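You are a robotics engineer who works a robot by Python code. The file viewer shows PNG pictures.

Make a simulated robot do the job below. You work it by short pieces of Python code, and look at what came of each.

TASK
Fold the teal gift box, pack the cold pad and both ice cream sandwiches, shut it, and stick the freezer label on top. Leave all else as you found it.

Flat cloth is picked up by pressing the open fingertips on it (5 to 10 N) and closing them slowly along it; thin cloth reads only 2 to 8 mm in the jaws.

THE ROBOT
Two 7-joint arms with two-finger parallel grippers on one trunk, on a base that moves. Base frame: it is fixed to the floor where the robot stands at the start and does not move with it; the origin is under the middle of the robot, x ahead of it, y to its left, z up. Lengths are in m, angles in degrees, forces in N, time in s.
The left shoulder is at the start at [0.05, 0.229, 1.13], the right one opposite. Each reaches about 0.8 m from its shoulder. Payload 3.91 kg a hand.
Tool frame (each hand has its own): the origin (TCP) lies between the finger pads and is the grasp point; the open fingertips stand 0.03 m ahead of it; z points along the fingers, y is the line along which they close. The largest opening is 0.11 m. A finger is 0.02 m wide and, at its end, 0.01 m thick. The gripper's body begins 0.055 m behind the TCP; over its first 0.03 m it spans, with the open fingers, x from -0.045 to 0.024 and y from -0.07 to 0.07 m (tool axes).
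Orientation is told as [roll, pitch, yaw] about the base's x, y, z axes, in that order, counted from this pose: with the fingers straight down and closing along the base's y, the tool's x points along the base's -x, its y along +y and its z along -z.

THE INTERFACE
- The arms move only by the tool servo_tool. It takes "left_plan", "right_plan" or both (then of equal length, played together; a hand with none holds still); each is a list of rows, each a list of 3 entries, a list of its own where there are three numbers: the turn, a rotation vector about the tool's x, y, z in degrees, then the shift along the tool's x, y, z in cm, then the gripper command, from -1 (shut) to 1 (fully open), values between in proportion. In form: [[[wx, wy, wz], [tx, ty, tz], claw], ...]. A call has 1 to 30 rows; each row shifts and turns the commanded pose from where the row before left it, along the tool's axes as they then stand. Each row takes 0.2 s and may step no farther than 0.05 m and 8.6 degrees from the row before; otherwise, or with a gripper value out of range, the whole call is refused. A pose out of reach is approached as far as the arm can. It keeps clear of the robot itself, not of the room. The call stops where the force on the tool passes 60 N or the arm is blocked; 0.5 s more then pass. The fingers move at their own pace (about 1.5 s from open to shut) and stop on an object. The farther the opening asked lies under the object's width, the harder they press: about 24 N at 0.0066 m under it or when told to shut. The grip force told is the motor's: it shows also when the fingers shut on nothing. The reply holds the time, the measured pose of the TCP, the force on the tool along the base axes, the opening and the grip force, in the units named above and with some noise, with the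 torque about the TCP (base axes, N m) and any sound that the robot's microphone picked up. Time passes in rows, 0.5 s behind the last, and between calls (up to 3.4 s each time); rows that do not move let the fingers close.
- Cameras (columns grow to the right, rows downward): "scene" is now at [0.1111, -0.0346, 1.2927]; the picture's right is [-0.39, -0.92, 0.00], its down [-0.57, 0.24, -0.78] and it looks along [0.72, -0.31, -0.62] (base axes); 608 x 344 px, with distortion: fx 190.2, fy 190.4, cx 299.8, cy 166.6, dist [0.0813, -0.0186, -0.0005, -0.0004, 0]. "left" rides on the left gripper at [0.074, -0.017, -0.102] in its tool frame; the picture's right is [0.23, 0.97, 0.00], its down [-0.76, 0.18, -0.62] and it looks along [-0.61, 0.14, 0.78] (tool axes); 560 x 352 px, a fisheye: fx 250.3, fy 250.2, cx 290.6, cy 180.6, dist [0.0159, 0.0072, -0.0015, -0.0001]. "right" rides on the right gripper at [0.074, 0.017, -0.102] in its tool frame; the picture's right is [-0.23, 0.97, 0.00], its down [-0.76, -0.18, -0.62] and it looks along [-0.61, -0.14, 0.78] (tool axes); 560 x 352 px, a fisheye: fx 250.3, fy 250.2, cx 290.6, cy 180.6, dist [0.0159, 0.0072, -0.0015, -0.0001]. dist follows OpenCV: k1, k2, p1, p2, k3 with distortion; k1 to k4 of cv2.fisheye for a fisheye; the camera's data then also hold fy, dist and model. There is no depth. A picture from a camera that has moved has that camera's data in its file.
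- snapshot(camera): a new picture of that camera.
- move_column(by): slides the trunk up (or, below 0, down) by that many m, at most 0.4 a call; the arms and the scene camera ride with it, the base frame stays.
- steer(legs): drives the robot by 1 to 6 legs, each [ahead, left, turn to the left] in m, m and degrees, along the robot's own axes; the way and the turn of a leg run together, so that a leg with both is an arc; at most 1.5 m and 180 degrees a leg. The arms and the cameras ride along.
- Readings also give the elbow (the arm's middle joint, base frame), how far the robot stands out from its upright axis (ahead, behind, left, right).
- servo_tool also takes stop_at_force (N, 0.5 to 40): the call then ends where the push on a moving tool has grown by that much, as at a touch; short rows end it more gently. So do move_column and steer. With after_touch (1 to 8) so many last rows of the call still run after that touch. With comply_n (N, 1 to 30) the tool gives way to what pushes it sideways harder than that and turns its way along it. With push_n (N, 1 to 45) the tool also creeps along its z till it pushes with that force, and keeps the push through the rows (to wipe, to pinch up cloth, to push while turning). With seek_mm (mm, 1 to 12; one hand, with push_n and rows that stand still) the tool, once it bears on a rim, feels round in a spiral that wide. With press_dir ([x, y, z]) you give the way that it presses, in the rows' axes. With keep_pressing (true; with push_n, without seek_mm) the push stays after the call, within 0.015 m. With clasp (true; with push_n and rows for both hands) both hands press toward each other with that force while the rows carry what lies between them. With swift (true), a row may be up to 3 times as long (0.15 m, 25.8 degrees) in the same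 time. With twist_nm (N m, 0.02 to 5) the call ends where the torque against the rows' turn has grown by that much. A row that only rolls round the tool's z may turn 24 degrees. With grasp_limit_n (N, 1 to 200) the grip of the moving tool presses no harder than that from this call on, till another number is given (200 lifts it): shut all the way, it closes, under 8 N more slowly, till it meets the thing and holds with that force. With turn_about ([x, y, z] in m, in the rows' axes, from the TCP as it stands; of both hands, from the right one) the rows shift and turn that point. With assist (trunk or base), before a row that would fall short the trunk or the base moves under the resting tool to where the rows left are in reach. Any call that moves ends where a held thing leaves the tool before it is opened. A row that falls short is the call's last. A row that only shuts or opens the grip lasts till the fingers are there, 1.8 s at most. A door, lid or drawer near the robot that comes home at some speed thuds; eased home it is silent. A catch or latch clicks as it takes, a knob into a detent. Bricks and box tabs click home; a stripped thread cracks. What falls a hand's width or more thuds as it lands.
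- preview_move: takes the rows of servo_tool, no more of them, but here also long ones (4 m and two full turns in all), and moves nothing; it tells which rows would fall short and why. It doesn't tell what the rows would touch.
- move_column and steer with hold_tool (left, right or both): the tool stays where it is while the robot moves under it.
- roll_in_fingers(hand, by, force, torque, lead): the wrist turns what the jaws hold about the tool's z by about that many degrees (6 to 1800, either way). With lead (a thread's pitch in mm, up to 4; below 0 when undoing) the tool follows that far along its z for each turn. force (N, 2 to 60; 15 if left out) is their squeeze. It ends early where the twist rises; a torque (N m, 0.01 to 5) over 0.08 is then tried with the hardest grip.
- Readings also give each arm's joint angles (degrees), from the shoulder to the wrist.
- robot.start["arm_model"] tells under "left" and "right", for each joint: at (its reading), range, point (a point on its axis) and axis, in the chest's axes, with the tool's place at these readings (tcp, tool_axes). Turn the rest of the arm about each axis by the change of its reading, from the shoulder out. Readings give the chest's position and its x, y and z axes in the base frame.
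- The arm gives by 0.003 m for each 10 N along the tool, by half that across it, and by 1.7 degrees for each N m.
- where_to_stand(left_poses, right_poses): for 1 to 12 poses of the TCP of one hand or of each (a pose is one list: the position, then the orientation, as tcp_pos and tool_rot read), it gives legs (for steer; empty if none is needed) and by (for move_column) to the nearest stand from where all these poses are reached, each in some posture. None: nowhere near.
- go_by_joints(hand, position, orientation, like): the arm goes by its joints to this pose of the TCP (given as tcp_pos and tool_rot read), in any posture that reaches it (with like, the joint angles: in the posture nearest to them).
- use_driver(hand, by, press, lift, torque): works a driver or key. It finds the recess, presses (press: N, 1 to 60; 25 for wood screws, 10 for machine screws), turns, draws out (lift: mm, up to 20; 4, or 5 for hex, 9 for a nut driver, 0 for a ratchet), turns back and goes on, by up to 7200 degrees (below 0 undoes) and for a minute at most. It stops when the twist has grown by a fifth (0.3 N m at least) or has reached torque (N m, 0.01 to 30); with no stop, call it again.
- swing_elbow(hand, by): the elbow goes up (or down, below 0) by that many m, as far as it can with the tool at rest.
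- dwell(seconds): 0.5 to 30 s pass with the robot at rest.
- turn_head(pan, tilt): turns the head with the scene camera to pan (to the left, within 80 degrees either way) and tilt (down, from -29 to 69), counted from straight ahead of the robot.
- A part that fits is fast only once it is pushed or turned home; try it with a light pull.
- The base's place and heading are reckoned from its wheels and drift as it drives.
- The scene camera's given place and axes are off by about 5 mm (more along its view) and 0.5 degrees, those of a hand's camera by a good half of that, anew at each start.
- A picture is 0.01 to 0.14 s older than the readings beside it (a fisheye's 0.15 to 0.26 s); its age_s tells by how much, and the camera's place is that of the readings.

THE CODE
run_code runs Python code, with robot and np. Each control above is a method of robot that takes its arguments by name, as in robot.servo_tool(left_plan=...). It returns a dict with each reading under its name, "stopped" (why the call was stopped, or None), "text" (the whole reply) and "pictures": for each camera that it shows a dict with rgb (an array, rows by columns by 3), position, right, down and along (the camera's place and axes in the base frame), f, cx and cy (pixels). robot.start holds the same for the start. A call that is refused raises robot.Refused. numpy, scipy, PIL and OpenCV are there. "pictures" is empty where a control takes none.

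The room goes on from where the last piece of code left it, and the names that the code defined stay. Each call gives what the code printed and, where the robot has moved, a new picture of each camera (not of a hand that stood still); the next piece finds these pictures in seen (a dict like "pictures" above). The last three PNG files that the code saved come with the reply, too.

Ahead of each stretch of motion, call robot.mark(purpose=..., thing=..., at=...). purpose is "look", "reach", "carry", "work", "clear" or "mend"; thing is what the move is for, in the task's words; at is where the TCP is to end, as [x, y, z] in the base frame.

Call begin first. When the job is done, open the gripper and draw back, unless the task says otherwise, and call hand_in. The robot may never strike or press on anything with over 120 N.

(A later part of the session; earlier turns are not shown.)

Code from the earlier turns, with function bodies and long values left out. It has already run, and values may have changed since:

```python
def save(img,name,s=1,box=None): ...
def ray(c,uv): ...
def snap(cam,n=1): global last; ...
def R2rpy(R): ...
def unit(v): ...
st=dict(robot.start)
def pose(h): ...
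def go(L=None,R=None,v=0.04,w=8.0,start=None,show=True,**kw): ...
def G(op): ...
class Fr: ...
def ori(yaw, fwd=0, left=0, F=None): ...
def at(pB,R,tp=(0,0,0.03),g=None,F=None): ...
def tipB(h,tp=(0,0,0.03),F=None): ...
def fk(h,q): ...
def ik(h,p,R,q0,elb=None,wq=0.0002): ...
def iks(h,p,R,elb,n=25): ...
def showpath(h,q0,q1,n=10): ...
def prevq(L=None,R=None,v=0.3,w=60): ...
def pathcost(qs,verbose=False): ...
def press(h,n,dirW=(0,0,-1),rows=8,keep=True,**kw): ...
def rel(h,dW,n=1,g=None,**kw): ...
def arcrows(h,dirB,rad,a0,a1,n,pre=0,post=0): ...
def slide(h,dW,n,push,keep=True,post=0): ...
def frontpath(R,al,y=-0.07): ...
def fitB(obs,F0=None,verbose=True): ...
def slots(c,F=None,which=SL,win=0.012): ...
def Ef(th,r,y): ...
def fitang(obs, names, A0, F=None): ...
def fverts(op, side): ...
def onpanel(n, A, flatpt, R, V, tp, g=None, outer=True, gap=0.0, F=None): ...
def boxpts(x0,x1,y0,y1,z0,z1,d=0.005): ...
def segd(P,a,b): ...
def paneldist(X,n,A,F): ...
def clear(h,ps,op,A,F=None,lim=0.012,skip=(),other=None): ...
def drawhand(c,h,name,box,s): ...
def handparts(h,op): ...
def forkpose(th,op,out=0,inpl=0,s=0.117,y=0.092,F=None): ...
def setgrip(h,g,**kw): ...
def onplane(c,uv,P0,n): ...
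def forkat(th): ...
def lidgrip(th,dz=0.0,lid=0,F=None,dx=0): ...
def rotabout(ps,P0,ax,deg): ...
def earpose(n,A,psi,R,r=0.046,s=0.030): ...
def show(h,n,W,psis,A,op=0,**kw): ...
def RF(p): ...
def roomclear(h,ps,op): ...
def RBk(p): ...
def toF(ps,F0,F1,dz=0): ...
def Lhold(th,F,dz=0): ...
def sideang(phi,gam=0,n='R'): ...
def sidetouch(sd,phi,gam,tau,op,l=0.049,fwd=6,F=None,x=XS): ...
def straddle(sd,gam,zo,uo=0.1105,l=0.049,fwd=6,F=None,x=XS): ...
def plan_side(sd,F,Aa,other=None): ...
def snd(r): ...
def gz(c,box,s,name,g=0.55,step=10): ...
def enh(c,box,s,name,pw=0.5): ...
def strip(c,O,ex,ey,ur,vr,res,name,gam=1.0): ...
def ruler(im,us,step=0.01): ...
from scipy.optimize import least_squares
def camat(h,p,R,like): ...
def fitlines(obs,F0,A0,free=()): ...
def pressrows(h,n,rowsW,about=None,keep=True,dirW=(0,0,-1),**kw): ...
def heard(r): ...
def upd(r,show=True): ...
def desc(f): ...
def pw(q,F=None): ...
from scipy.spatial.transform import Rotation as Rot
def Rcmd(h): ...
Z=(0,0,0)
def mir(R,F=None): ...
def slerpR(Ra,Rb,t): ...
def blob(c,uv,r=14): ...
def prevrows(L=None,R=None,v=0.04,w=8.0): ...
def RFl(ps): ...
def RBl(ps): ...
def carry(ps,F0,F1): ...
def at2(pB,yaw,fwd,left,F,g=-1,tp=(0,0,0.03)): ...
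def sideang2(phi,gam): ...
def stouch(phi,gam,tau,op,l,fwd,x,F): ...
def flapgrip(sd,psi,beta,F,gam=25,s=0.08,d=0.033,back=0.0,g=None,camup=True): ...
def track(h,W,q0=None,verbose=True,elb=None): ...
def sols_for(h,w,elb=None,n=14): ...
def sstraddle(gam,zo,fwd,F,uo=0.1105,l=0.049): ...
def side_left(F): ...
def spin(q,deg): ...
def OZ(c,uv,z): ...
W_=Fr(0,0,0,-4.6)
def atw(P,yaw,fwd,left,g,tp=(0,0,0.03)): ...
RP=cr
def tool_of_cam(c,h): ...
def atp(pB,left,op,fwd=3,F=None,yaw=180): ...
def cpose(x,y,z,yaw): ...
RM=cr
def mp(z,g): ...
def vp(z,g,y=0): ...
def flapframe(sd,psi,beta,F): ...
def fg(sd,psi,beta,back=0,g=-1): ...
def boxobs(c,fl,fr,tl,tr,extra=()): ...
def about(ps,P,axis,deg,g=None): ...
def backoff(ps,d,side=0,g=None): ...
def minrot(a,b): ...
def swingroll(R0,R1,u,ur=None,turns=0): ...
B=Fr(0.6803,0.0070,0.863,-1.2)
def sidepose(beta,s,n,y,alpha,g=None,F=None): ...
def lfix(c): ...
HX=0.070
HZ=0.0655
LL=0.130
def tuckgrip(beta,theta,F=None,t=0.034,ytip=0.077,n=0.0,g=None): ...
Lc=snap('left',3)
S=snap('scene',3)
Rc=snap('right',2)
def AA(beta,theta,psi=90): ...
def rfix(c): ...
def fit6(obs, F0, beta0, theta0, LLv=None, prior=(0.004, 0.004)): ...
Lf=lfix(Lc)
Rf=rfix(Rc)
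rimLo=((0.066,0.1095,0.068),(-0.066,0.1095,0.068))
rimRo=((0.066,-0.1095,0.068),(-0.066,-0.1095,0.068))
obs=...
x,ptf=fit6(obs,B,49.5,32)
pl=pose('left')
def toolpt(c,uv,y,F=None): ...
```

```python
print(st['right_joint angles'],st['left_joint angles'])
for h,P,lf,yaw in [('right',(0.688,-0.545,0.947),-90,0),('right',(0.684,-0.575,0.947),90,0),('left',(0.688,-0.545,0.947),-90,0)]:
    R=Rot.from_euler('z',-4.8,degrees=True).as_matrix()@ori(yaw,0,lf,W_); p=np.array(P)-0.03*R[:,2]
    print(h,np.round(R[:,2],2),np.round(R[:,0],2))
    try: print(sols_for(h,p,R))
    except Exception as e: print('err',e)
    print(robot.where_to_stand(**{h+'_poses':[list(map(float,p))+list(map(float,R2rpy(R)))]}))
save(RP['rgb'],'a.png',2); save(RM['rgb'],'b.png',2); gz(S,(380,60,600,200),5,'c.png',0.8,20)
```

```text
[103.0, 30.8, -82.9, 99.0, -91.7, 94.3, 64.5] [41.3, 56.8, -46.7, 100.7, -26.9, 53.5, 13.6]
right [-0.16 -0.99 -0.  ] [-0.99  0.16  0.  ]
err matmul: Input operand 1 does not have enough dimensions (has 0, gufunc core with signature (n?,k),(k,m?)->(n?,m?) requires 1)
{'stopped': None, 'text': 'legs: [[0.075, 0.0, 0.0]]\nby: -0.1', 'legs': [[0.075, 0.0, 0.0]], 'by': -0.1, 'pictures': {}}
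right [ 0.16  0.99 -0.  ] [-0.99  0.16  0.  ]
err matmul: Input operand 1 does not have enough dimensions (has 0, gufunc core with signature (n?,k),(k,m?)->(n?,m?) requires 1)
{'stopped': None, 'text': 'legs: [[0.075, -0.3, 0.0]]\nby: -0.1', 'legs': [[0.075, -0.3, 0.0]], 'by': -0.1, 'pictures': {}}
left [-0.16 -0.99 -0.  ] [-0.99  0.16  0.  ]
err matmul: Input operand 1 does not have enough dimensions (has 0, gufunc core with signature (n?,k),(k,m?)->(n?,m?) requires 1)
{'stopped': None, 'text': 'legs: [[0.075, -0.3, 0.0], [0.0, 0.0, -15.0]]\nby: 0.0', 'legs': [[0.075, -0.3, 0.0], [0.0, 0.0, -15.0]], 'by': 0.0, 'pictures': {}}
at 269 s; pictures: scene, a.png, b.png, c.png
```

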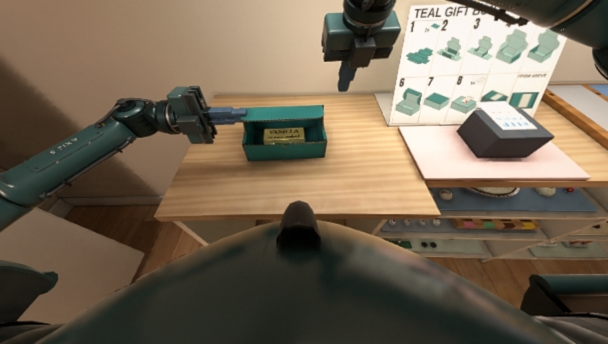

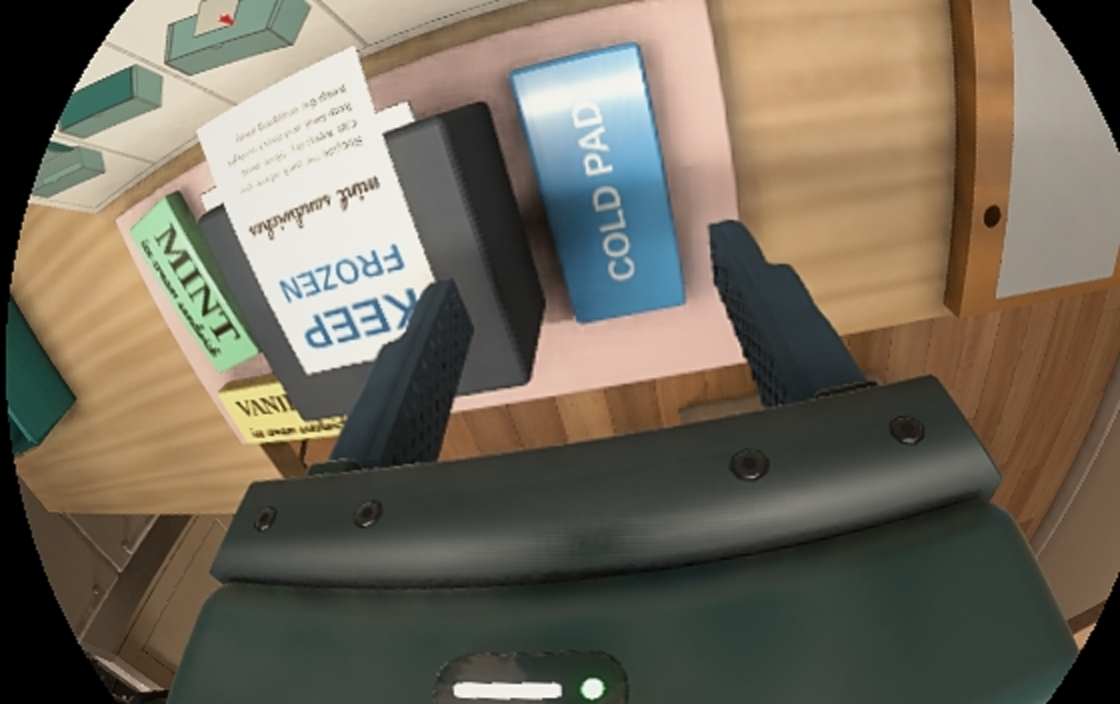

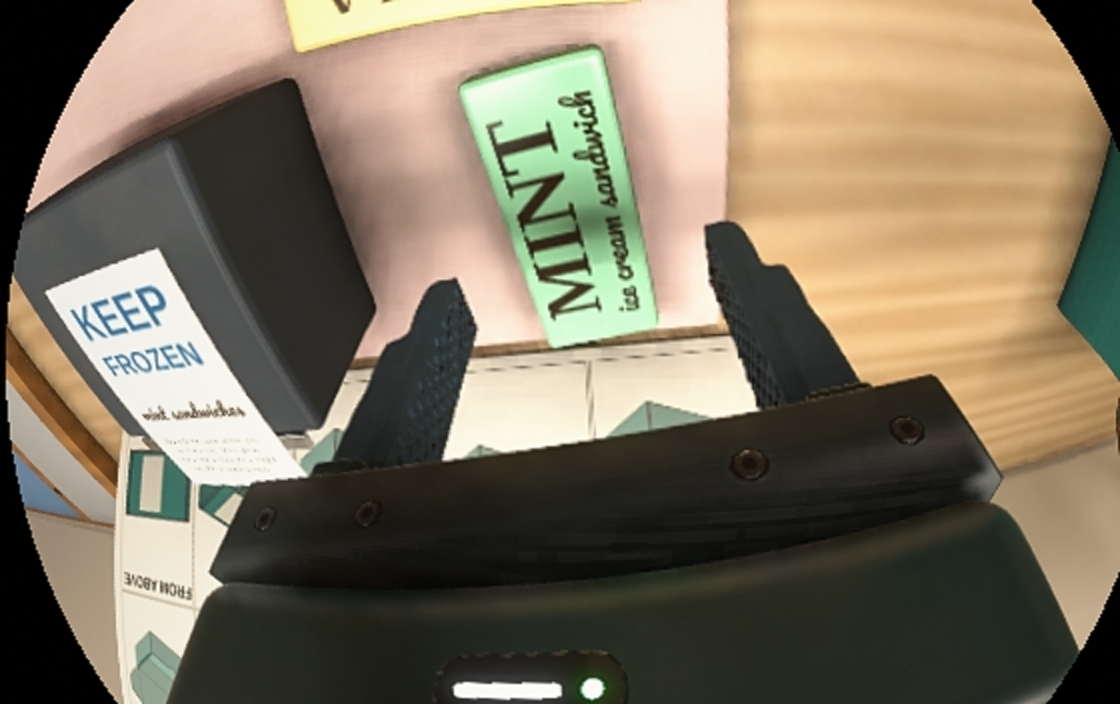

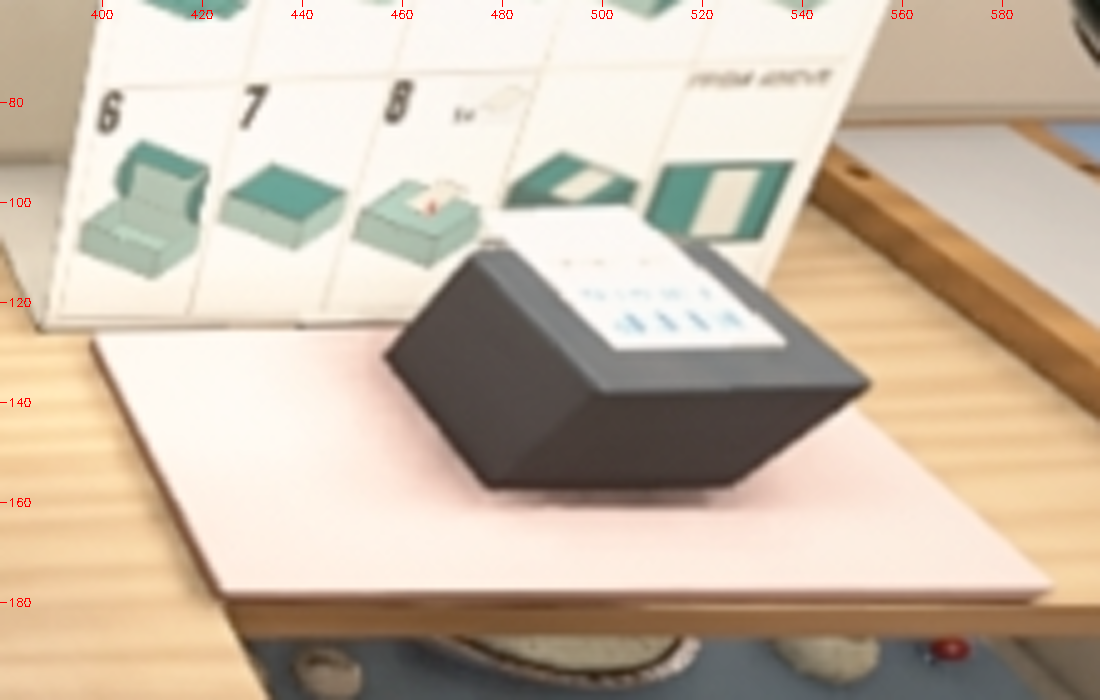

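```python
print(W_.yaw, {k:v for k,v in st.items() if 'stand' in k or 'chest' in k or 'base' in k})
F0w=Fr(0,0,0,0)
for yaw_off in (-4.8,4):
  for tilt in (0,10,20):
    R=Rot.from_euler('z',yaw_off,degrees=True).as_matrix()@ori(0,0,-90+tilt,F0w); p=np.array((0.688,-0.545,0.947))-0.03*R[:,2]
    print(yaw_off,tilt,[(np.round(s[0]).tolist(),np.round(s[3],2).tolist()) for s in sols_for('right',(p,R),n=10)])
```

```text
-4.6 {'stands out': [0.555, 0.295, 0.553, 0.432], 'chest position': [0.1587, 0.0076, 1.1308], 'chest axes': [[0.9968, -0.0795, 0.0001], [0.0795, 0.9968, 0.0], [-0.0001, 0.0, 1.0]]}
-4.8 0 [([43.0, 13.0, -12.0, 56.0, 107.0, 93.0, 172.0], [0.41, -0.31, 0.92]), ([94.0, 23.0, -147.0, 56.0, -128.0, 102.0, -138.0], [0.47, -0.36, 1.13]), ([94.0, 23.0, -147.0, 56.0, 52.0, -102.0, 42.0], [0.47, -0.36, 1.13]), ([44.0, 15.0, -17.0, 56.0, -68.0, -95.0, -7.0], [0.41, -0.32, 0.93]), ([80.0, 32.0, -111.0, 56.0, 19.0, -111.0, 29.0], [0.44, -0.39, 1.08]), ([43.0, 7.0, -0.0, 56.0, -84.0, -87.0, -9.0], [0.41, -0.28, 0.92])]
-4.8 10 [([99.0, 25.0, -147.0, 61.0, -121.0, 97.0, -139.0], [0.46, -0.37, 1.16]), ([82.0, 36.0, -106.0, 61.0, 24.0, -110.0, 26.0], [0.44, -0.41, 1.09]), ([44.0, 6.0, 3.0, 61.0, 103.0, 88.0, 164.0], [0.42, -0.28, 0.92]), ([54.0, 30.0, -46.0, 61.0, -28.0, -109.0, -0.0], [0.41, -0.38, 0.98]), ([45.0, 12.0, -8.0, 61.0, -66.0, -94.0, -14.0], [0.41, -0.31, 0.93]), ([60.0, 34.0, -61.0, 61.0, -15.0, -111.0, 7.0], [0.41, -0.4, 1.01])]
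-4.8 20 [([52.0, 27.0, -32.0, 64.0, 149.0, 107.0, 172.0], [0.41, -0.37, 0.97]), ([47.0, 14.0, -7.0, 64.0, 124.0, 97.0, 162.0], [0.42, -0.31, 0.94]), ([57.0, 32.0, -46.0, 64.0, -17.0, -110.0, -1.0], [0.41, -0.4, 0.99]), ([104.0, 27.0, -147.0, 64.0, -114.0, 92.0, -141.0], [0.46, -0.38, 1.18]), ([104.0, 27.0, -147.0, 64.0, 66.0, -92.0, 39.0], [0.46, -0.38, 1.18]), ([47.0, 9.0, 0.0, 64.0, -63.0, -93.0, -21.0], [0.42, -0.29, 0.93])]
4 0 [([39.0, 25.0, -27.0, 69.0, 125.0, 95.0, 172.0], [0.38, -0.36, 0.92]), ([97.0, 28.0, -147.0, 69.0, -136.0, 100.0, -134.0], [0.46, -0.38, 1.15]), ([77.0, 40.0, -104.0, 69.0, 8.0, -110.0, 26.0], [0.42, -0.43, 1.07]), ([39.0, 23.0, -24.0, 69.0, -58.0, -93.0, -9.0], [0.37, -0.35, 0.92]), ([91.0, 34.0, -130.0, 69.0, 30.0, -106.0, 38.0], [0.44, -0.41, 1.12])]
4 10 [([103.0, 30.0, -147.0, 73.0, 51.0, -95.0, 44.0], [0.45, -0.39, 1.18]), ([38.0, 5.0, 6.0, 73.0, 105.0, 79.0, 156.0], [0.39, -0.27, 0.9]), ([103.0, 30.0, -147.0, 73.0, -129.0, 95.0, -136.0], [0.45, -0.39, 1.18]), ([67.0, 43.0, -80.0, 73.0, -0.0, -109.0, 14.0], [0.4, -0.44, 1.04]), ([43.0, 29.0, -31.0, 73.0, -40.0, -100.0, -10.0], [0.38, -0.38, 0.94]), ([39.0, 19.0, -15.0, 73.0, 125.0, 93.0, 163.0], [0.38, -0.34, 0.91])]
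4 20 [([108.0, 32.0, -147.0, 75.0, 58.0, -89.0, 40.0], [0.44, -0.4, 1.2]), ([99.0, 40.0, -127.0, 75.0, 43.0, -97.0, 33.0], [0.42, -0.43, 1.16]), ([107.0, 33.0, -144.0, 75.0, -124.0, 90.0, -141.0], [0.44, -0.41, 1.19]), ([74.0, 45.0, -84.0, 75.0, 14.0, -107.0, 16.0], [0.4, -0.45, 1.07]), ([41.0, 3.0, 10.0, 75.0, -68.0, -81.0, -31.0], [0.41, -0.26, 0.91]), ([44.0, 28.0, -25.0, 75.0, 147.0, 102.0, 165.0], [0.39, -0.38, 0.94])]
at 269 s; pictures: none, as the robot has not moved
```

```python
HX=0.072; HZ=0.0655; LL=0.129
bt=[(52.5,52),(55,74),(58,94)]
WL=[tuckgrip(b,t,g=-1,ytip=0.0765) for b,t in bt]
WR=[at2((-0.028,-0.100,0.186),215,12,0,B),at2((-0.024,-0.065,0.175),252,8,0,B),at2((-0.020,-0.040,0.156),288,5,0,B)]
B1=Fr(*B.p([0.004,0,0])[:2],0.863,-2.3)
for (b,t),qr,ql in zip(bt,WR,WL):
    print(b,t,pw(ql),clear('right',qr,0,AA(b,t,88),F=B1,lim=0.025,other=(ql,0.003)),clear('left',ql,0.0024,AA(b,t,88),F=B1,lim=0.01,skip=('tuck',)))
track('right',WR)
t=prevq(L=WL,R=WR); assert t.startswith('every'),t
robot.mark(purpose='work',thing='tuck flap of the teal gift box',at=WL[-1][0].tolist())
r=go(L=WL,R=WR,v=0.014,w=8.4)
Lc=snap('left',4); S=snap('scene',3); Rc=snap('right',3)
gz(Lc,(200,60,400,230),6,'l.png',0.5,10)
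save(Rc['rgb'],'r.png',2)
gz(S,(200,70,350,175),7,'s.png',0.6,10)
print(np.round(tipB('left'),4),pw(WL[-1]))
```

```text
52.5 52 ([-0.0633, 0.0765, 0.1355], [90.0, 14.5, 180.0], 0.0) [] []
55 74 ([-0.0601, 0.0765, 0.1181], [90.0, 39.0, 180.0], 0.0) [] []
58 94 ([-0.0534, 0.0765, 0.1038], [90.0, 62.0, 180.0], 0.0) ['f-/lid 20', 'f-/tuck 21', 'f+/lid 22', 'f+/tuck 24'] ['f-/dustL 6']
   [103.  23. -83.  91. -89.  97.  30.] err 0.0000 0.0 margin 18 elbow [ 0.47 -0.35  1.2 ]
   [102.  16. -83.  84. -87.  98.  -7.] err 0.0000 0.0 margin 17 elbow [ 0.48 -0.31  1.19]
   [ 99.  11. -83.  77. -87.  98. -44.] err 0.0000 0.0 margin 17 elbow [ 0.49 -0.29  1.18]
t 272.8 stopped: None
  left [0.6295, 0.1148, 0.9653] [90.6, 62.1, 179.3] F [0.1, -0.7, -0.3] T [-0.25, 0.16, 0.01] op 0.0021 23.5
  right [0.6557, -0.0333, 1.0471] [4.7, -1.8, -73.2] F [-0.1, 0.8, 0.5] T [0.01, -0.04, 0.01] op 0.0 18.5
   {"left joints allow a turn about the tool's z of": [130.0, -280.0], "right joints allow a turn about the tool's z of": [210.0, -120.0]}
[-0.0531  0.0767  0.1024] ([-0.0534, 0.0765, 0.1038], [90.0, 62.0, 180.0], 0.0)
at 273 s; pictures: scene, right, left, l.png, r.png, s.png
```

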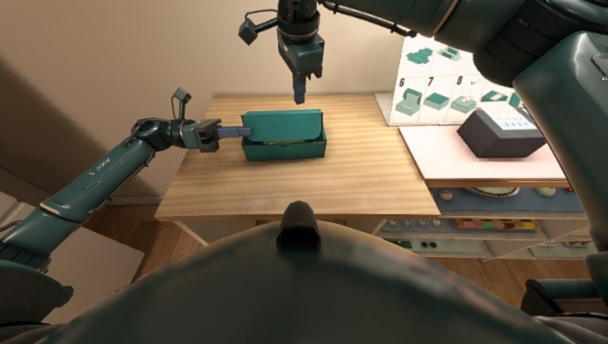

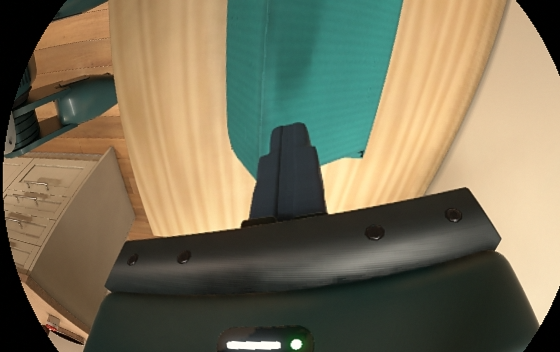

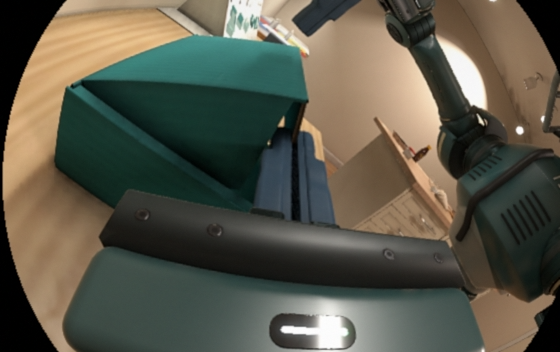

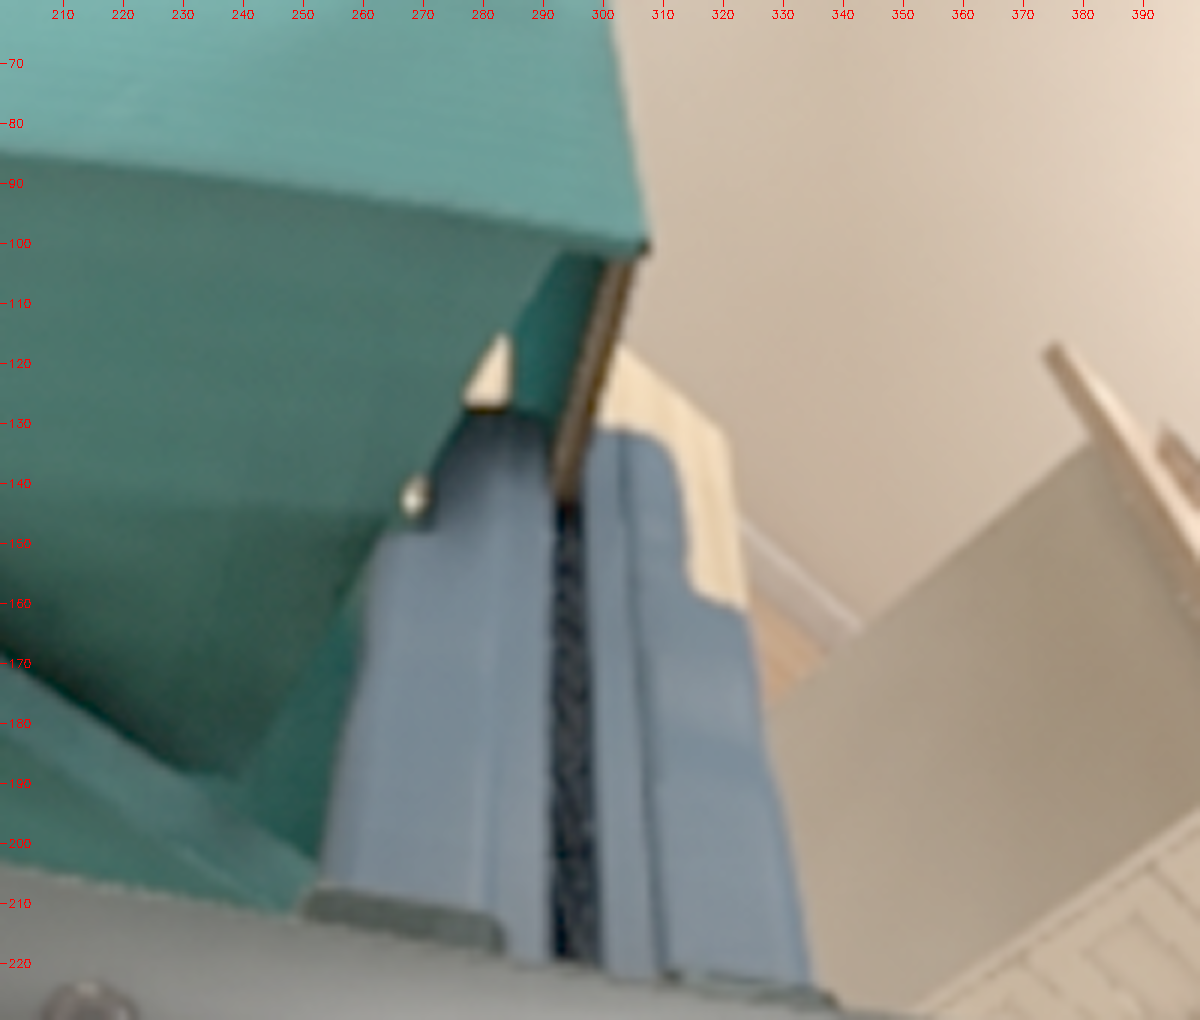

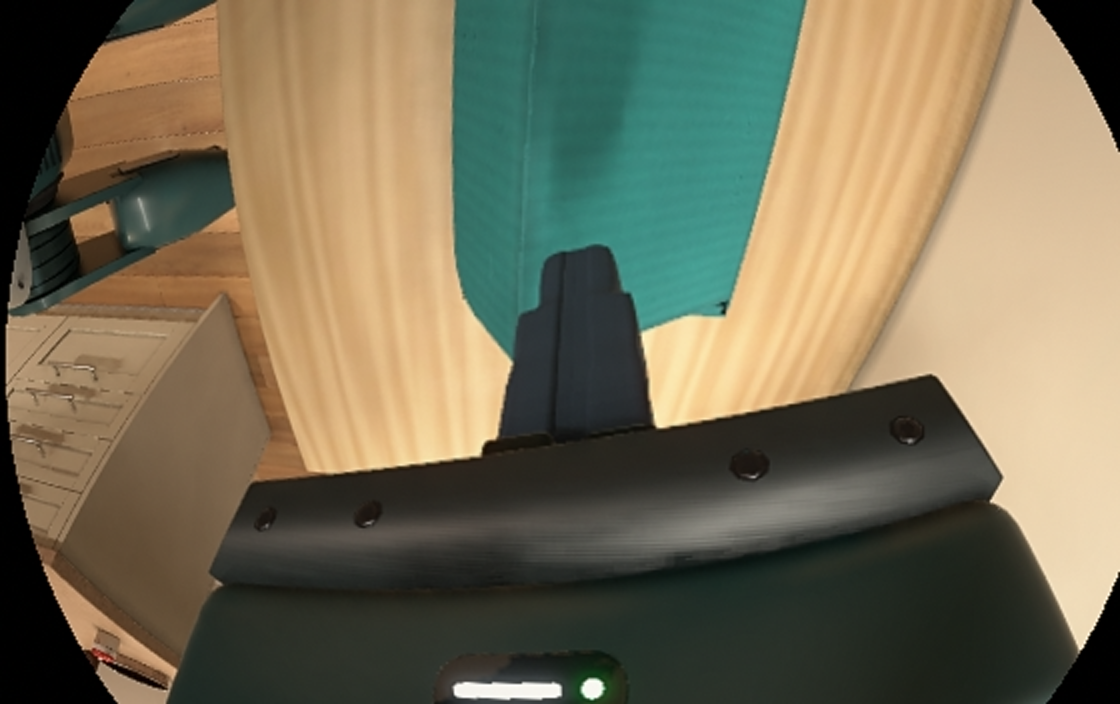

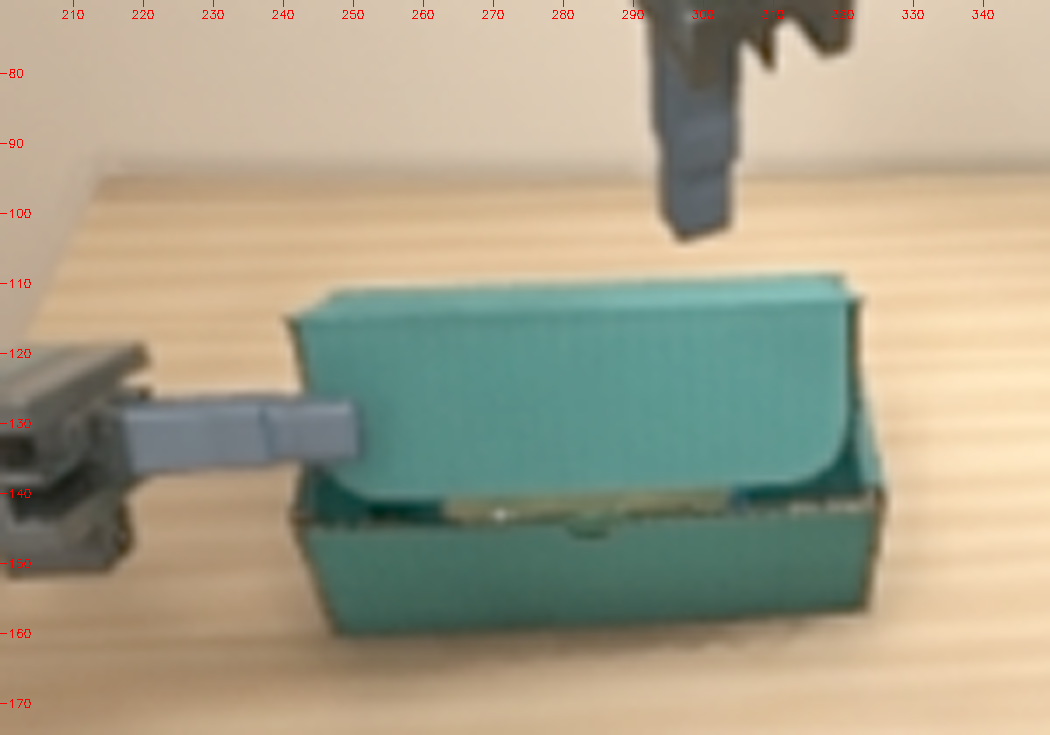

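```python
gz(Lc,(40,20,240,220),5,'l.png',0.5,10)
gz(Rc,(210,0,420,190),5,'r.png',0.6,10)
pl=pose('left')
for nm,c in (('fix',lfix(Lc)),('raw',Lc)):
  print(nm)
  for nm2,uv,y in [('lid corner',(306.5,100.5),0.096),('tuck top',(302.8,103),0.092),('tuck at finger',(294,141),0.092),('lid side',(200,85),0.097),('flap root',(293.5,101.5),0.097),('flap mid',(264,148),0.098),('flap tip',(238.5,188),0.0985)]:
    print('  ',nm2,toolpt(c,uv,y))
print('torque',st['left_torque'] if 'left_torque' in st else [k for k in st])
```

```text
fix
   lid corner (array([0.0378, 0.0016, 0.0109]), array([-0.0368,  0.096 ,  0.1365]))
   tuck top (array([0.0348, 0.0008, 0.0149]), array([-0.0375,  0.092 ,  0.1335]))
   tuck at finger (array([0.013 , 0.0016, 0.0148]), array([-0.0484,  0.092 ,  0.1146]))
   lid side (array([ 0.0362, -0.0488,  0.0097]), array([0.007 , 0.097 , 0.1116]))
   flap root (array([ 0.0363, -0.0043,  0.0098]), array([-0.0323,  0.097 ,  0.1324]))
   flap mid (array([ 0.0089, -0.0132,  0.0087]), array([-0.0372,  0.098 ,  0.104 ]))
   flap tip (array([-0.0203, -0.0233,  0.0081]), array([-0.0419,  0.0985,  0.0734]))
raw
   lid corner (array([0.0358, 0.0011, 0.0109]), array([-0.0373,  0.096 ,  0.1346]))
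   tuck top (array([0.0328, 0.0003, 0.0148]), array([-0.038 ,  0.092 ,  0.1315]))
   tuck at finger (array([0.0108, 0.0011, 0.0148]), array([-0.049 ,  0.092 ,  0.1124]))
   lid side (array([ 0.0342, -0.0498,  0.0097]), array([0.0069, 0.097 , 0.1093]))
   flap root (array([ 0.0343, -0.0048,  0.0098]), array([-0.0327,  0.097 ,  0.1304]))
   flap mid (array([ 0.0066, -0.0139,  0.0087]), array([-0.0377,  0.098 ,  0.1017]))
   flap tip (array([-0.0229, -0.0241,  0.0081]), array([-0.0425,  0.0985,  0.0708]))
torque [-0.25, 0.16, 0.01]
at 273 s; pictures: l.png, r.png
```

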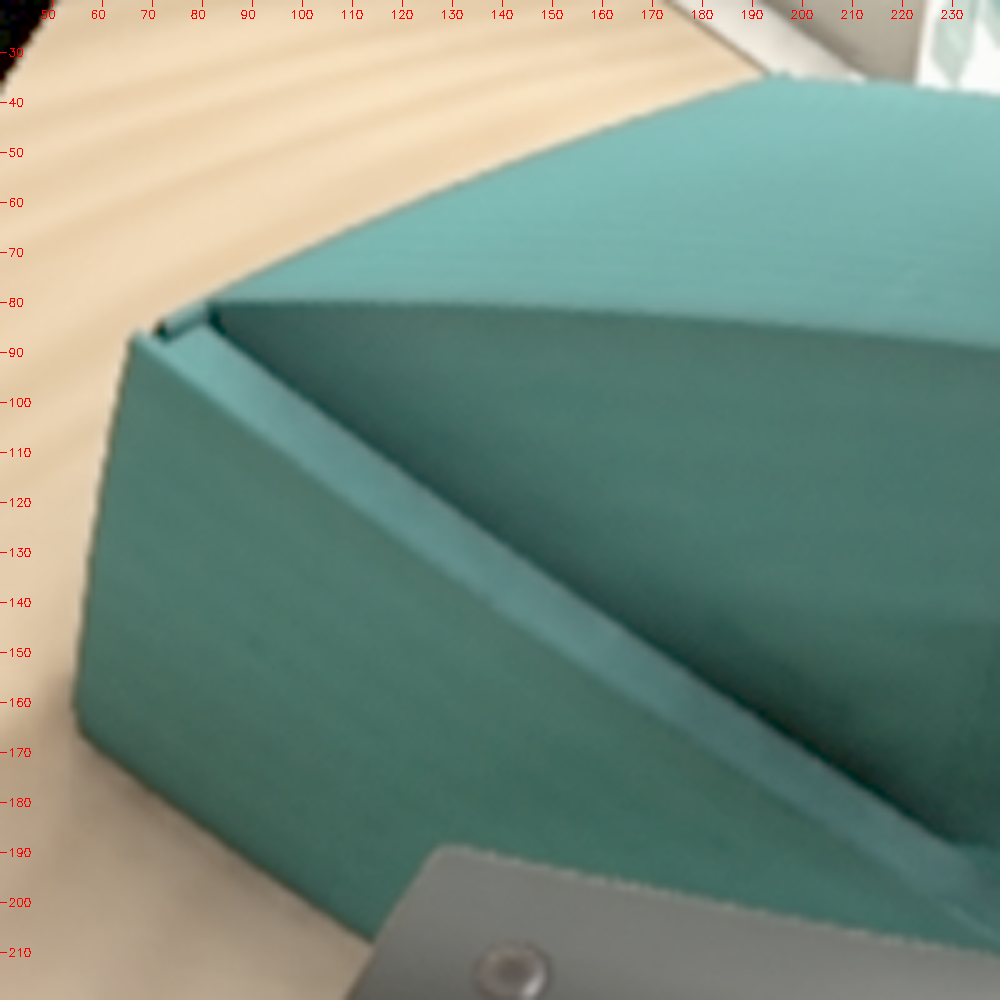

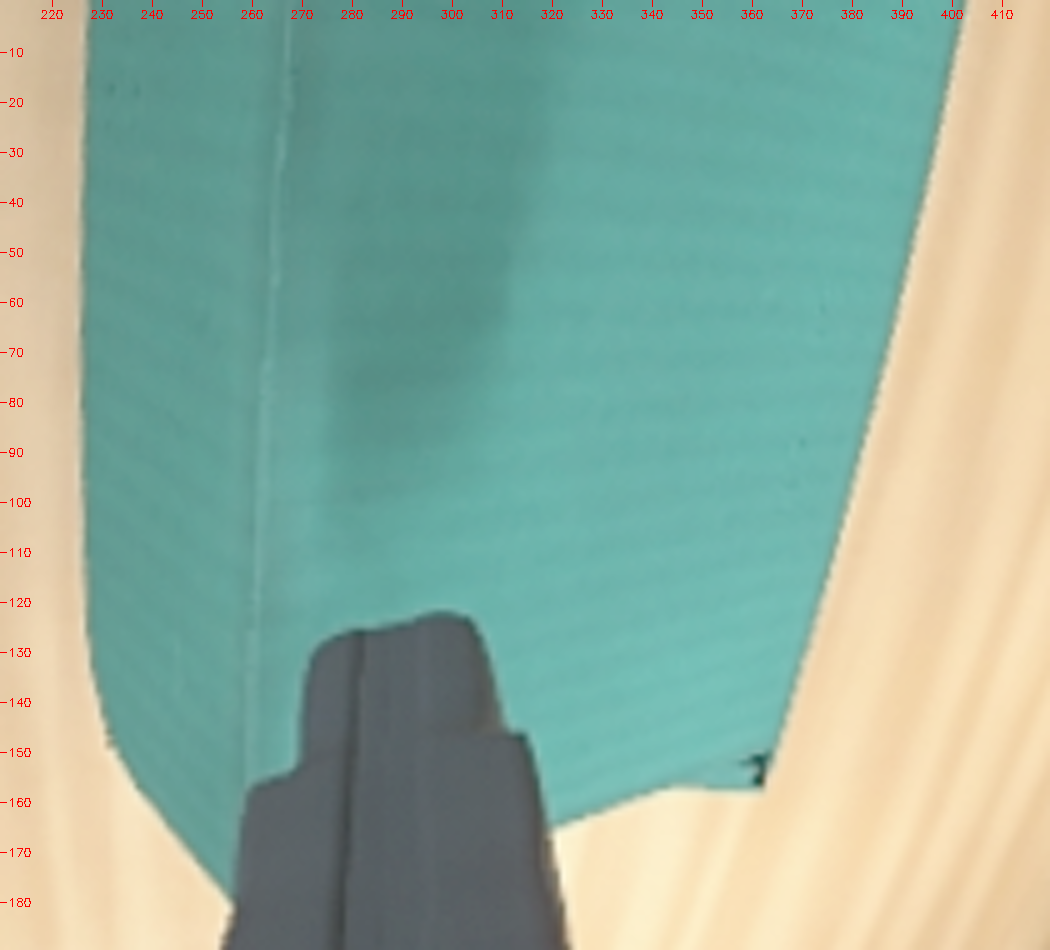

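```python
gz(Lc,(50,65,110,110),16,'l.png',0.5,5)
gz(Rc,(335,135,380,170),18,'r.png',0.6,5)
gz(Rc,(215,110,260,170),16,'r2.png',0.6,5)
obs=[(Lc,(67.3,86.3),'box',(0.067,0.1095,0.068),None),(Lc,(140,143.5),'box')+rimLo,(Lc,(240,207),'box')+rimLo,(Lc,(54.7,163),'box',(0.067,0.1095,-0.003),None),(Lc,(112,206.5),'box',(0.066,0.1095,-0.003),(-0.066,0.1095,-0.003)),
     (Rc,(362,157.5),'box',(0.067,-0.1095,0.068),None),(Rc,(346,157),'box')+rimRo,
     (Lc,(306.5,100.5),'lid',(1,0.096,0),None),(Lc,(298.5,43),'lid',(1,-0.096,0.0015),(1,0.096,0.0015)),(Lc,(194,34.5),'lid',(0,-0.096,0.0015),None),(Lc,(82,80),'lid',(0,0.096,0.0015),None),(Lc,(200,85),'lid',(0,0.096,0.0015),(1,0.096,0.0015)),
     (Rc,(402.5,2),'lid',(0,-0.096,0.0015),(0,0.096,0.0015)),(Rc,(368,135),'lid',(0,-0.096,0.0015),(0,0.096,0.0015)),(Rc,(267.5,5),'lid',(1,-0.096,0.0015),(1,0.096,0.0015)),(Rc,(259.5,140),'lid',(1,-0.096,0.0015),(1,0.096,0.0015)),
     (Rc,(227,5),'tuck',(0.061,-0.07,0.0015),(0.061,0.07,0.0015)),(Rc,(226.3,100),'tuck',(0.061,-0.07,0.0015),(0.061,0.07,0.0015)),(Lc,(294,141),'tuck',(0,0.092,0),(0.03,0.092,0))]
HXs=HX; HX=0.067
x,ptf=fit6(obs,B,60,90); HX=HXs
print('C',np.round(B.inv(ptf('tuck',(0,0.09,0),x)),4),np.round(B.inv(ptf('tuck',(0,-0.09,0),x)),4),'T',np.round(B.inv(ptf('tuck',(0.061,0.07,0.0015),x)),4),np.round(B.inv(ptf('tuck',(0.061,-0.07,0.0015),x)),4))
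print('wall corner',np.round(B.inv(OZ(Rc,(231,148.5),B.o[2]+0.063)),4))
```

```text
shift [0.0068 0.0003 0.    ] rpy [ 0.1 -1.7 -0.6] beta 57.6 theta 93.5 HX 0.0660 L 0.1278
[ 1.4  0.7  0.4  1.1  0.1  0.1  3.9 -2.6 -3.3 -1.6 -4.1  2.   4.  -1.   0.2  0.4 -1.3  1.5  0.5 -0.5  1.2  0.4  0.5  0.8  2.4  0.4  0.  -0.3 -0.1 -0.2  0.8
  0.   0.1 -0.3 -0.4]
C [-0.0384  0.0898  0.1349] [-0.0402 -0.0902  0.1344] T [-0.0679  0.0702  0.0812] [-0.0692 -0.0698  0.0809]
wall corner [-0.0693 -0.1037  0.063 ]
at 273 s; pictures: l.png, r.png, r2.png
```

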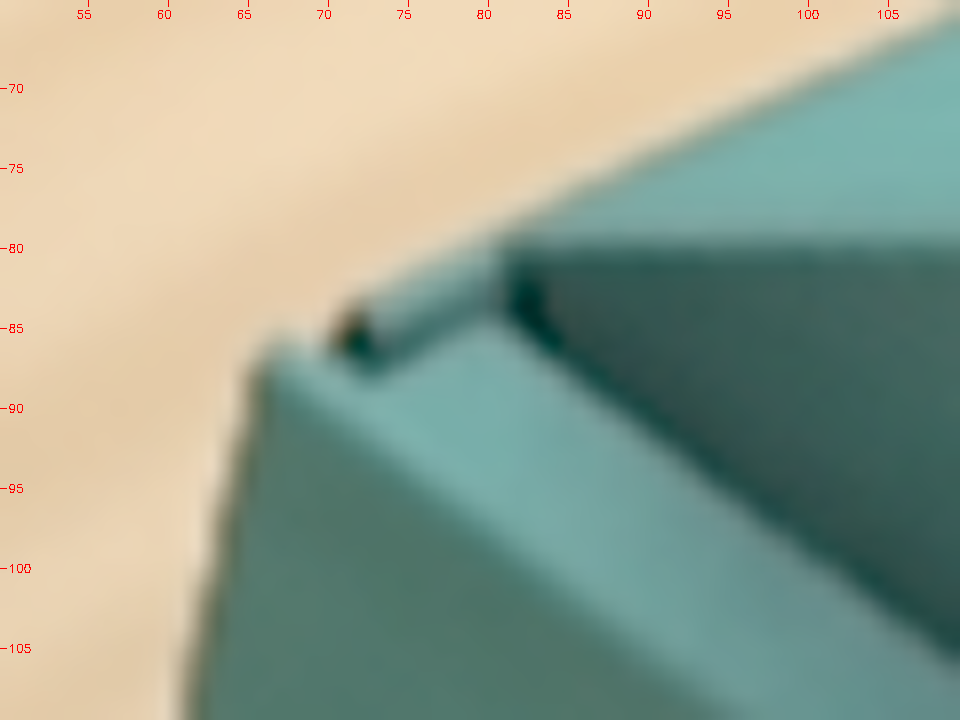

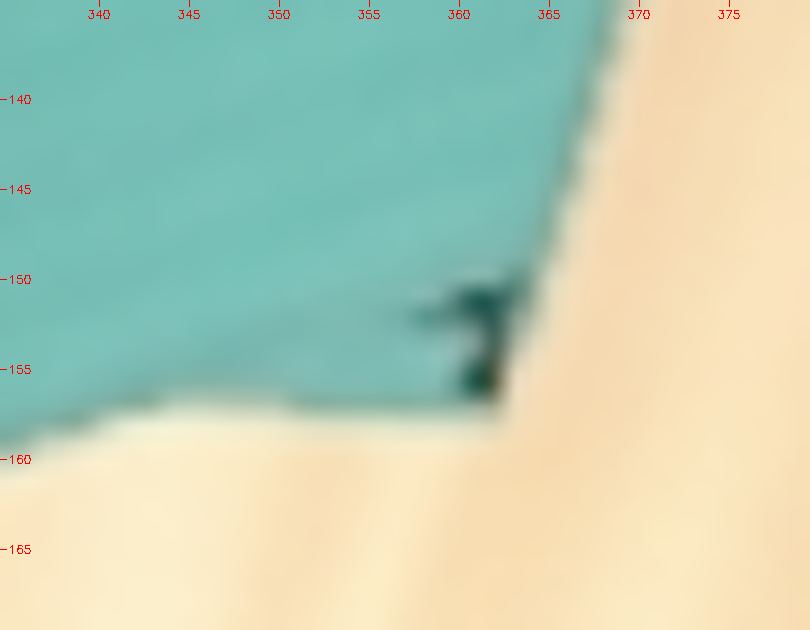

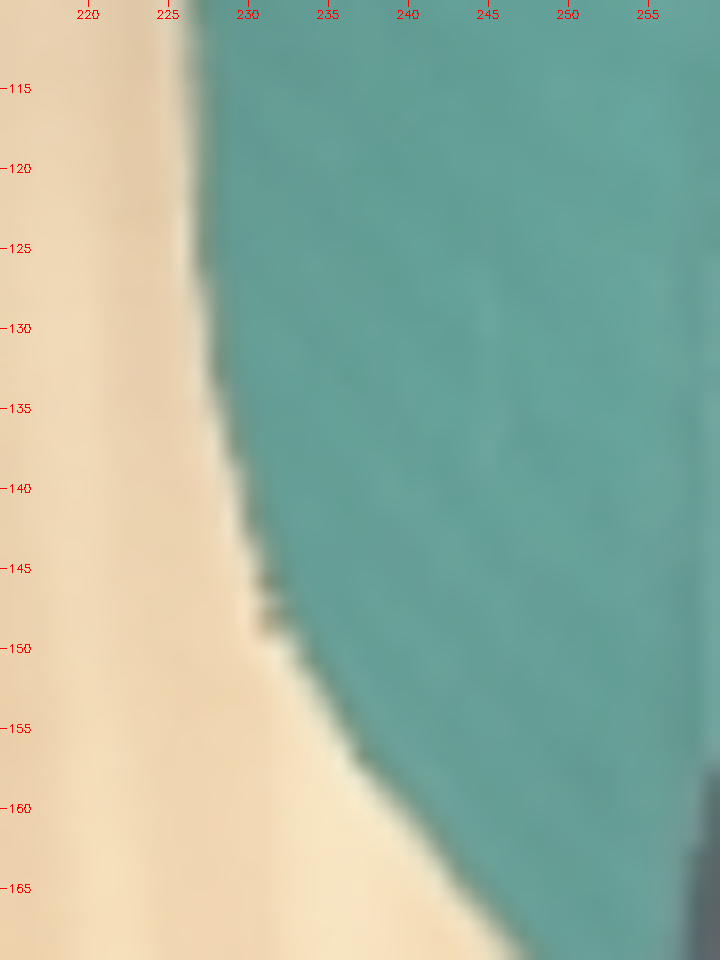

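```python
B2=Fr(*B.p([0.0068,0.0003,0])[:2],0.863,-1.8)
WR=[at2((0.018,-0.018,0.130),277,8,0,B),at2((0.047,0.0,0.094),270,10,0,B)]
for q in WR: print(pw(q),clear('right',q,0,AA(59,92,88),F=Fr(*B.p([0.003,0,0])[:2],0.863,-1.8),lim=0.03,other=(pose('left'),0.003)))
track('right',WR)
t=prevq(R=WR); assert t.startswith('every'),t
robot.mark(purpose='work',thing='lid of the teal gift box',at=at2((0.047,0.0,0.085),270,10,0,B)[0].tolist())
r=go(R=WR,v=[0.025,0.016],w=8)
r=pressrows('right',10,[(Z,Z,-1)]*5,keep=False)
print(np.round(tipB('right'),4),np.round(tipB('left'),4))
Lc=snap('left',4); S=snap('scene',3)
save(Lc['rgb'],'l0.png',2)
gz(Lc,(50,65,110,110),16,'l.png',0.5,5)
gz(S,(200,70,350,175),7,'s.png',0.6,10)
```

```text
([0.018, -0.018, 0.13], [7.9, -1.0, -83.1], 0.0) ['f-/lid 19', 'f+/lid 23']
([0.047, -0.0, 0.094], [10.0, 0.0, -90.0], 0.0) ['f-/lid 3', 'f+/lid 8']
   [ 97.   5. -86.  68. -92.  93. -37.] err 0.0000 0.0 margin 22 elbow [ 0.5  -0.26  1.17]
   [ 94.  -0. -88.  59. -96.  88. -34.] err 0.0000 0.0 margin 23 elbow [ 0.5  -0.23  1.15]
t 274.7 stopped: None
  left [0.6295, 0.1147, 0.9657] [90.5, 62.1, 179.2] F [-1.0, 0.2, -0.1] T [-0.27, 0.14, 0.05] op 0.0021 24.0
  right [0.722, 0.0053, 0.9863] [10.1, 0.3, -91.4] F [0.2, -0.7, -0.1] T [0.0, 0.02, 0.01] op 0.0 18.7
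   {"right joints allow a turn about the tool's z of": [210.0, -130.0]}
t 275.8 stopped: None
  left [0.6296, 0.1147, 0.965] [90.5, 61.9, 179.4] F [2.1, 0.0, -0.8] T [-0.26, 0.26, 0.12] op 0.0021 24.6
  right [0.7217, 0.0054, 0.9831] [10.1, 0.4, -91.4] F [-0.6, -0.6, 8.9] T [-0.01, 0.01, -0.01] op 0.0 19.3
   {"right joints allow a turn about the tool's z of": [210.0, -130.0]}
[ 0.0467 -0.0005  0.0906] [-0.0529  0.0766  0.1021]
at 276 s; pictures: scene, right, l0.png, l.png, s.png
```

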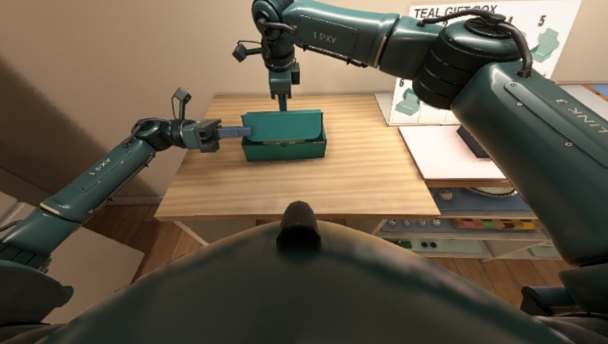

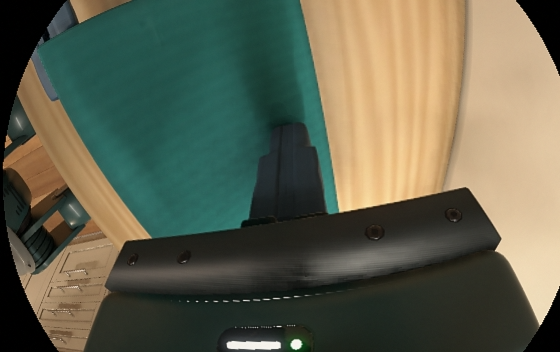

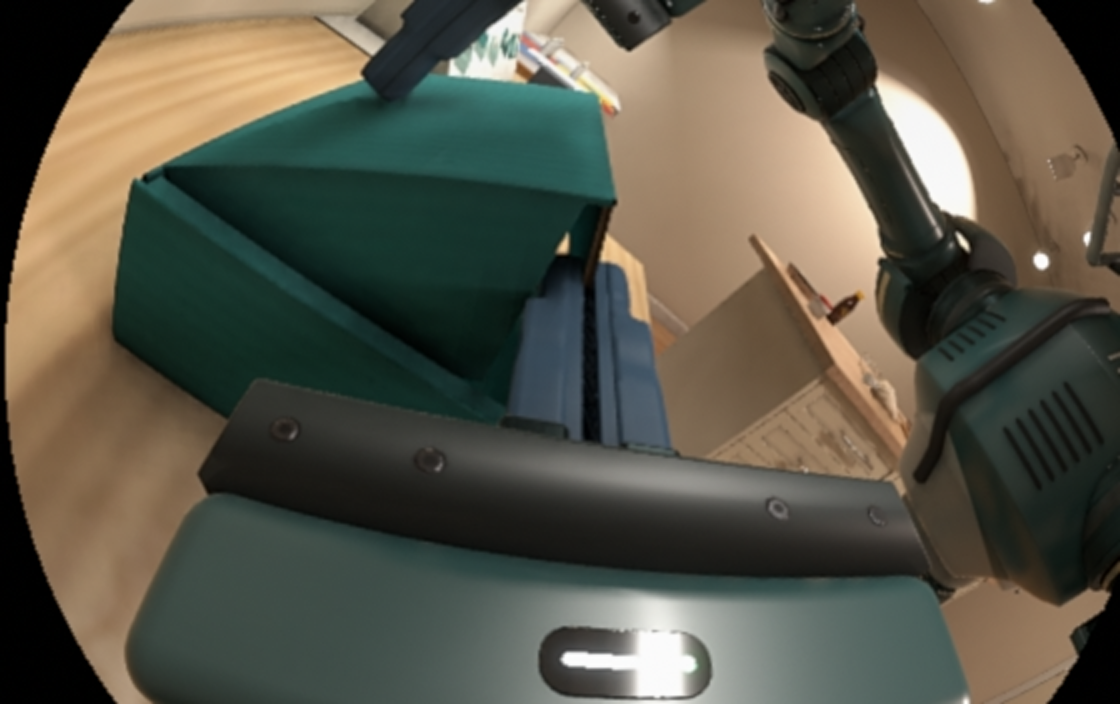

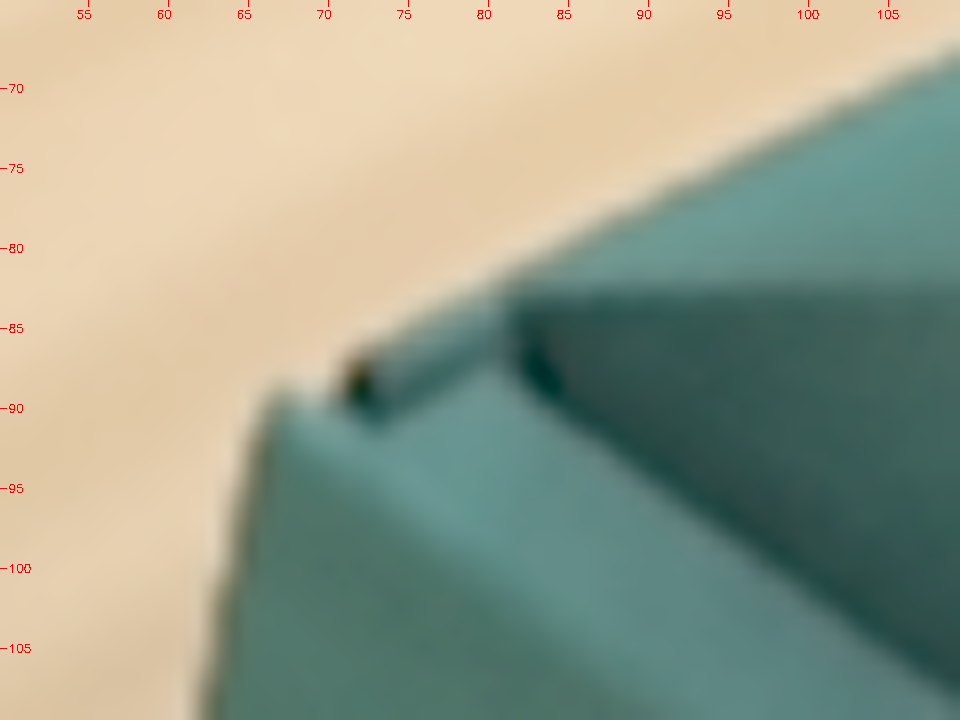

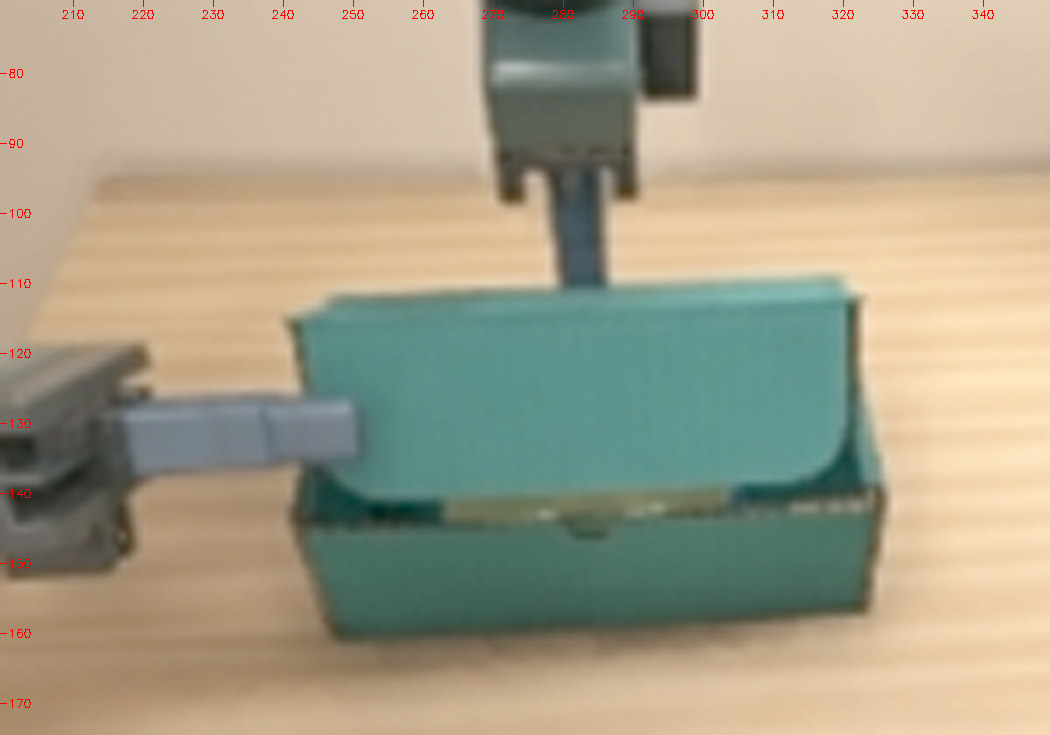

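```python
pl=pose('left'); pr=pose('right'); ex=B2.R[:,0]; Ha=-B2.R[:,1]
Cw=pl[0]+pl[1]@[0.0358,0.001,0.015]; print('C',np.round(B.inv(Cw),4))
q=about(pl,Cw,Ha,4.0,-1); WL=[(q[0]+0.0052*ex,q[1],-1)]; WR=[(pr[0]+0.0048*ex,pr[1],-1)]
robot.mark(purpose='work',thing='lid and tuck flap of the teal gift box',at=WL[-1][0].tolist())
r=go(L=WL,R=WR,v=0.002,w=1.4)
print(np.round(tipB('right'),4),np.round(tipB('left'),4))
Lc=snap('left',4); S=snap('scene',3)
gz(Lc,(230,80,330,200),9,'l0.png',0.5,10)
gz(Lc,(50,65,110,110),16,'l.png',0.5,5)
gz(S,(200,70,350,175),7,'s.png',0.6,10)
```

```text
C [-0.0369  0.0918  0.1341]
t 277.0 stopped: None
  left [0.6355, 0.115, 0.9667] [90.2, 66.3, 178.5] F [-2.3, 1.6, 0.4] T [0.03, 0.13, -0.2] op 0.0021 23.9
  right [0.7264, 0.0062, 0.9831] [10.1, 0.4, -91.3] F [-1.6, 1.2, 8.7] T [0.01, 0.05, 0.01] op 0.0 19.1
   {"left joints allow a turn about the tool's z of": [130.0, -290.0], "right joints allow a turn about the tool's z of": [210.0, -130.0]}
[0.0514 0.0004 0.0906] [-0.0473  0.077   0.1037]
at 277 s; pictures: scene, right, left, l0.png, l.png, s.png
```

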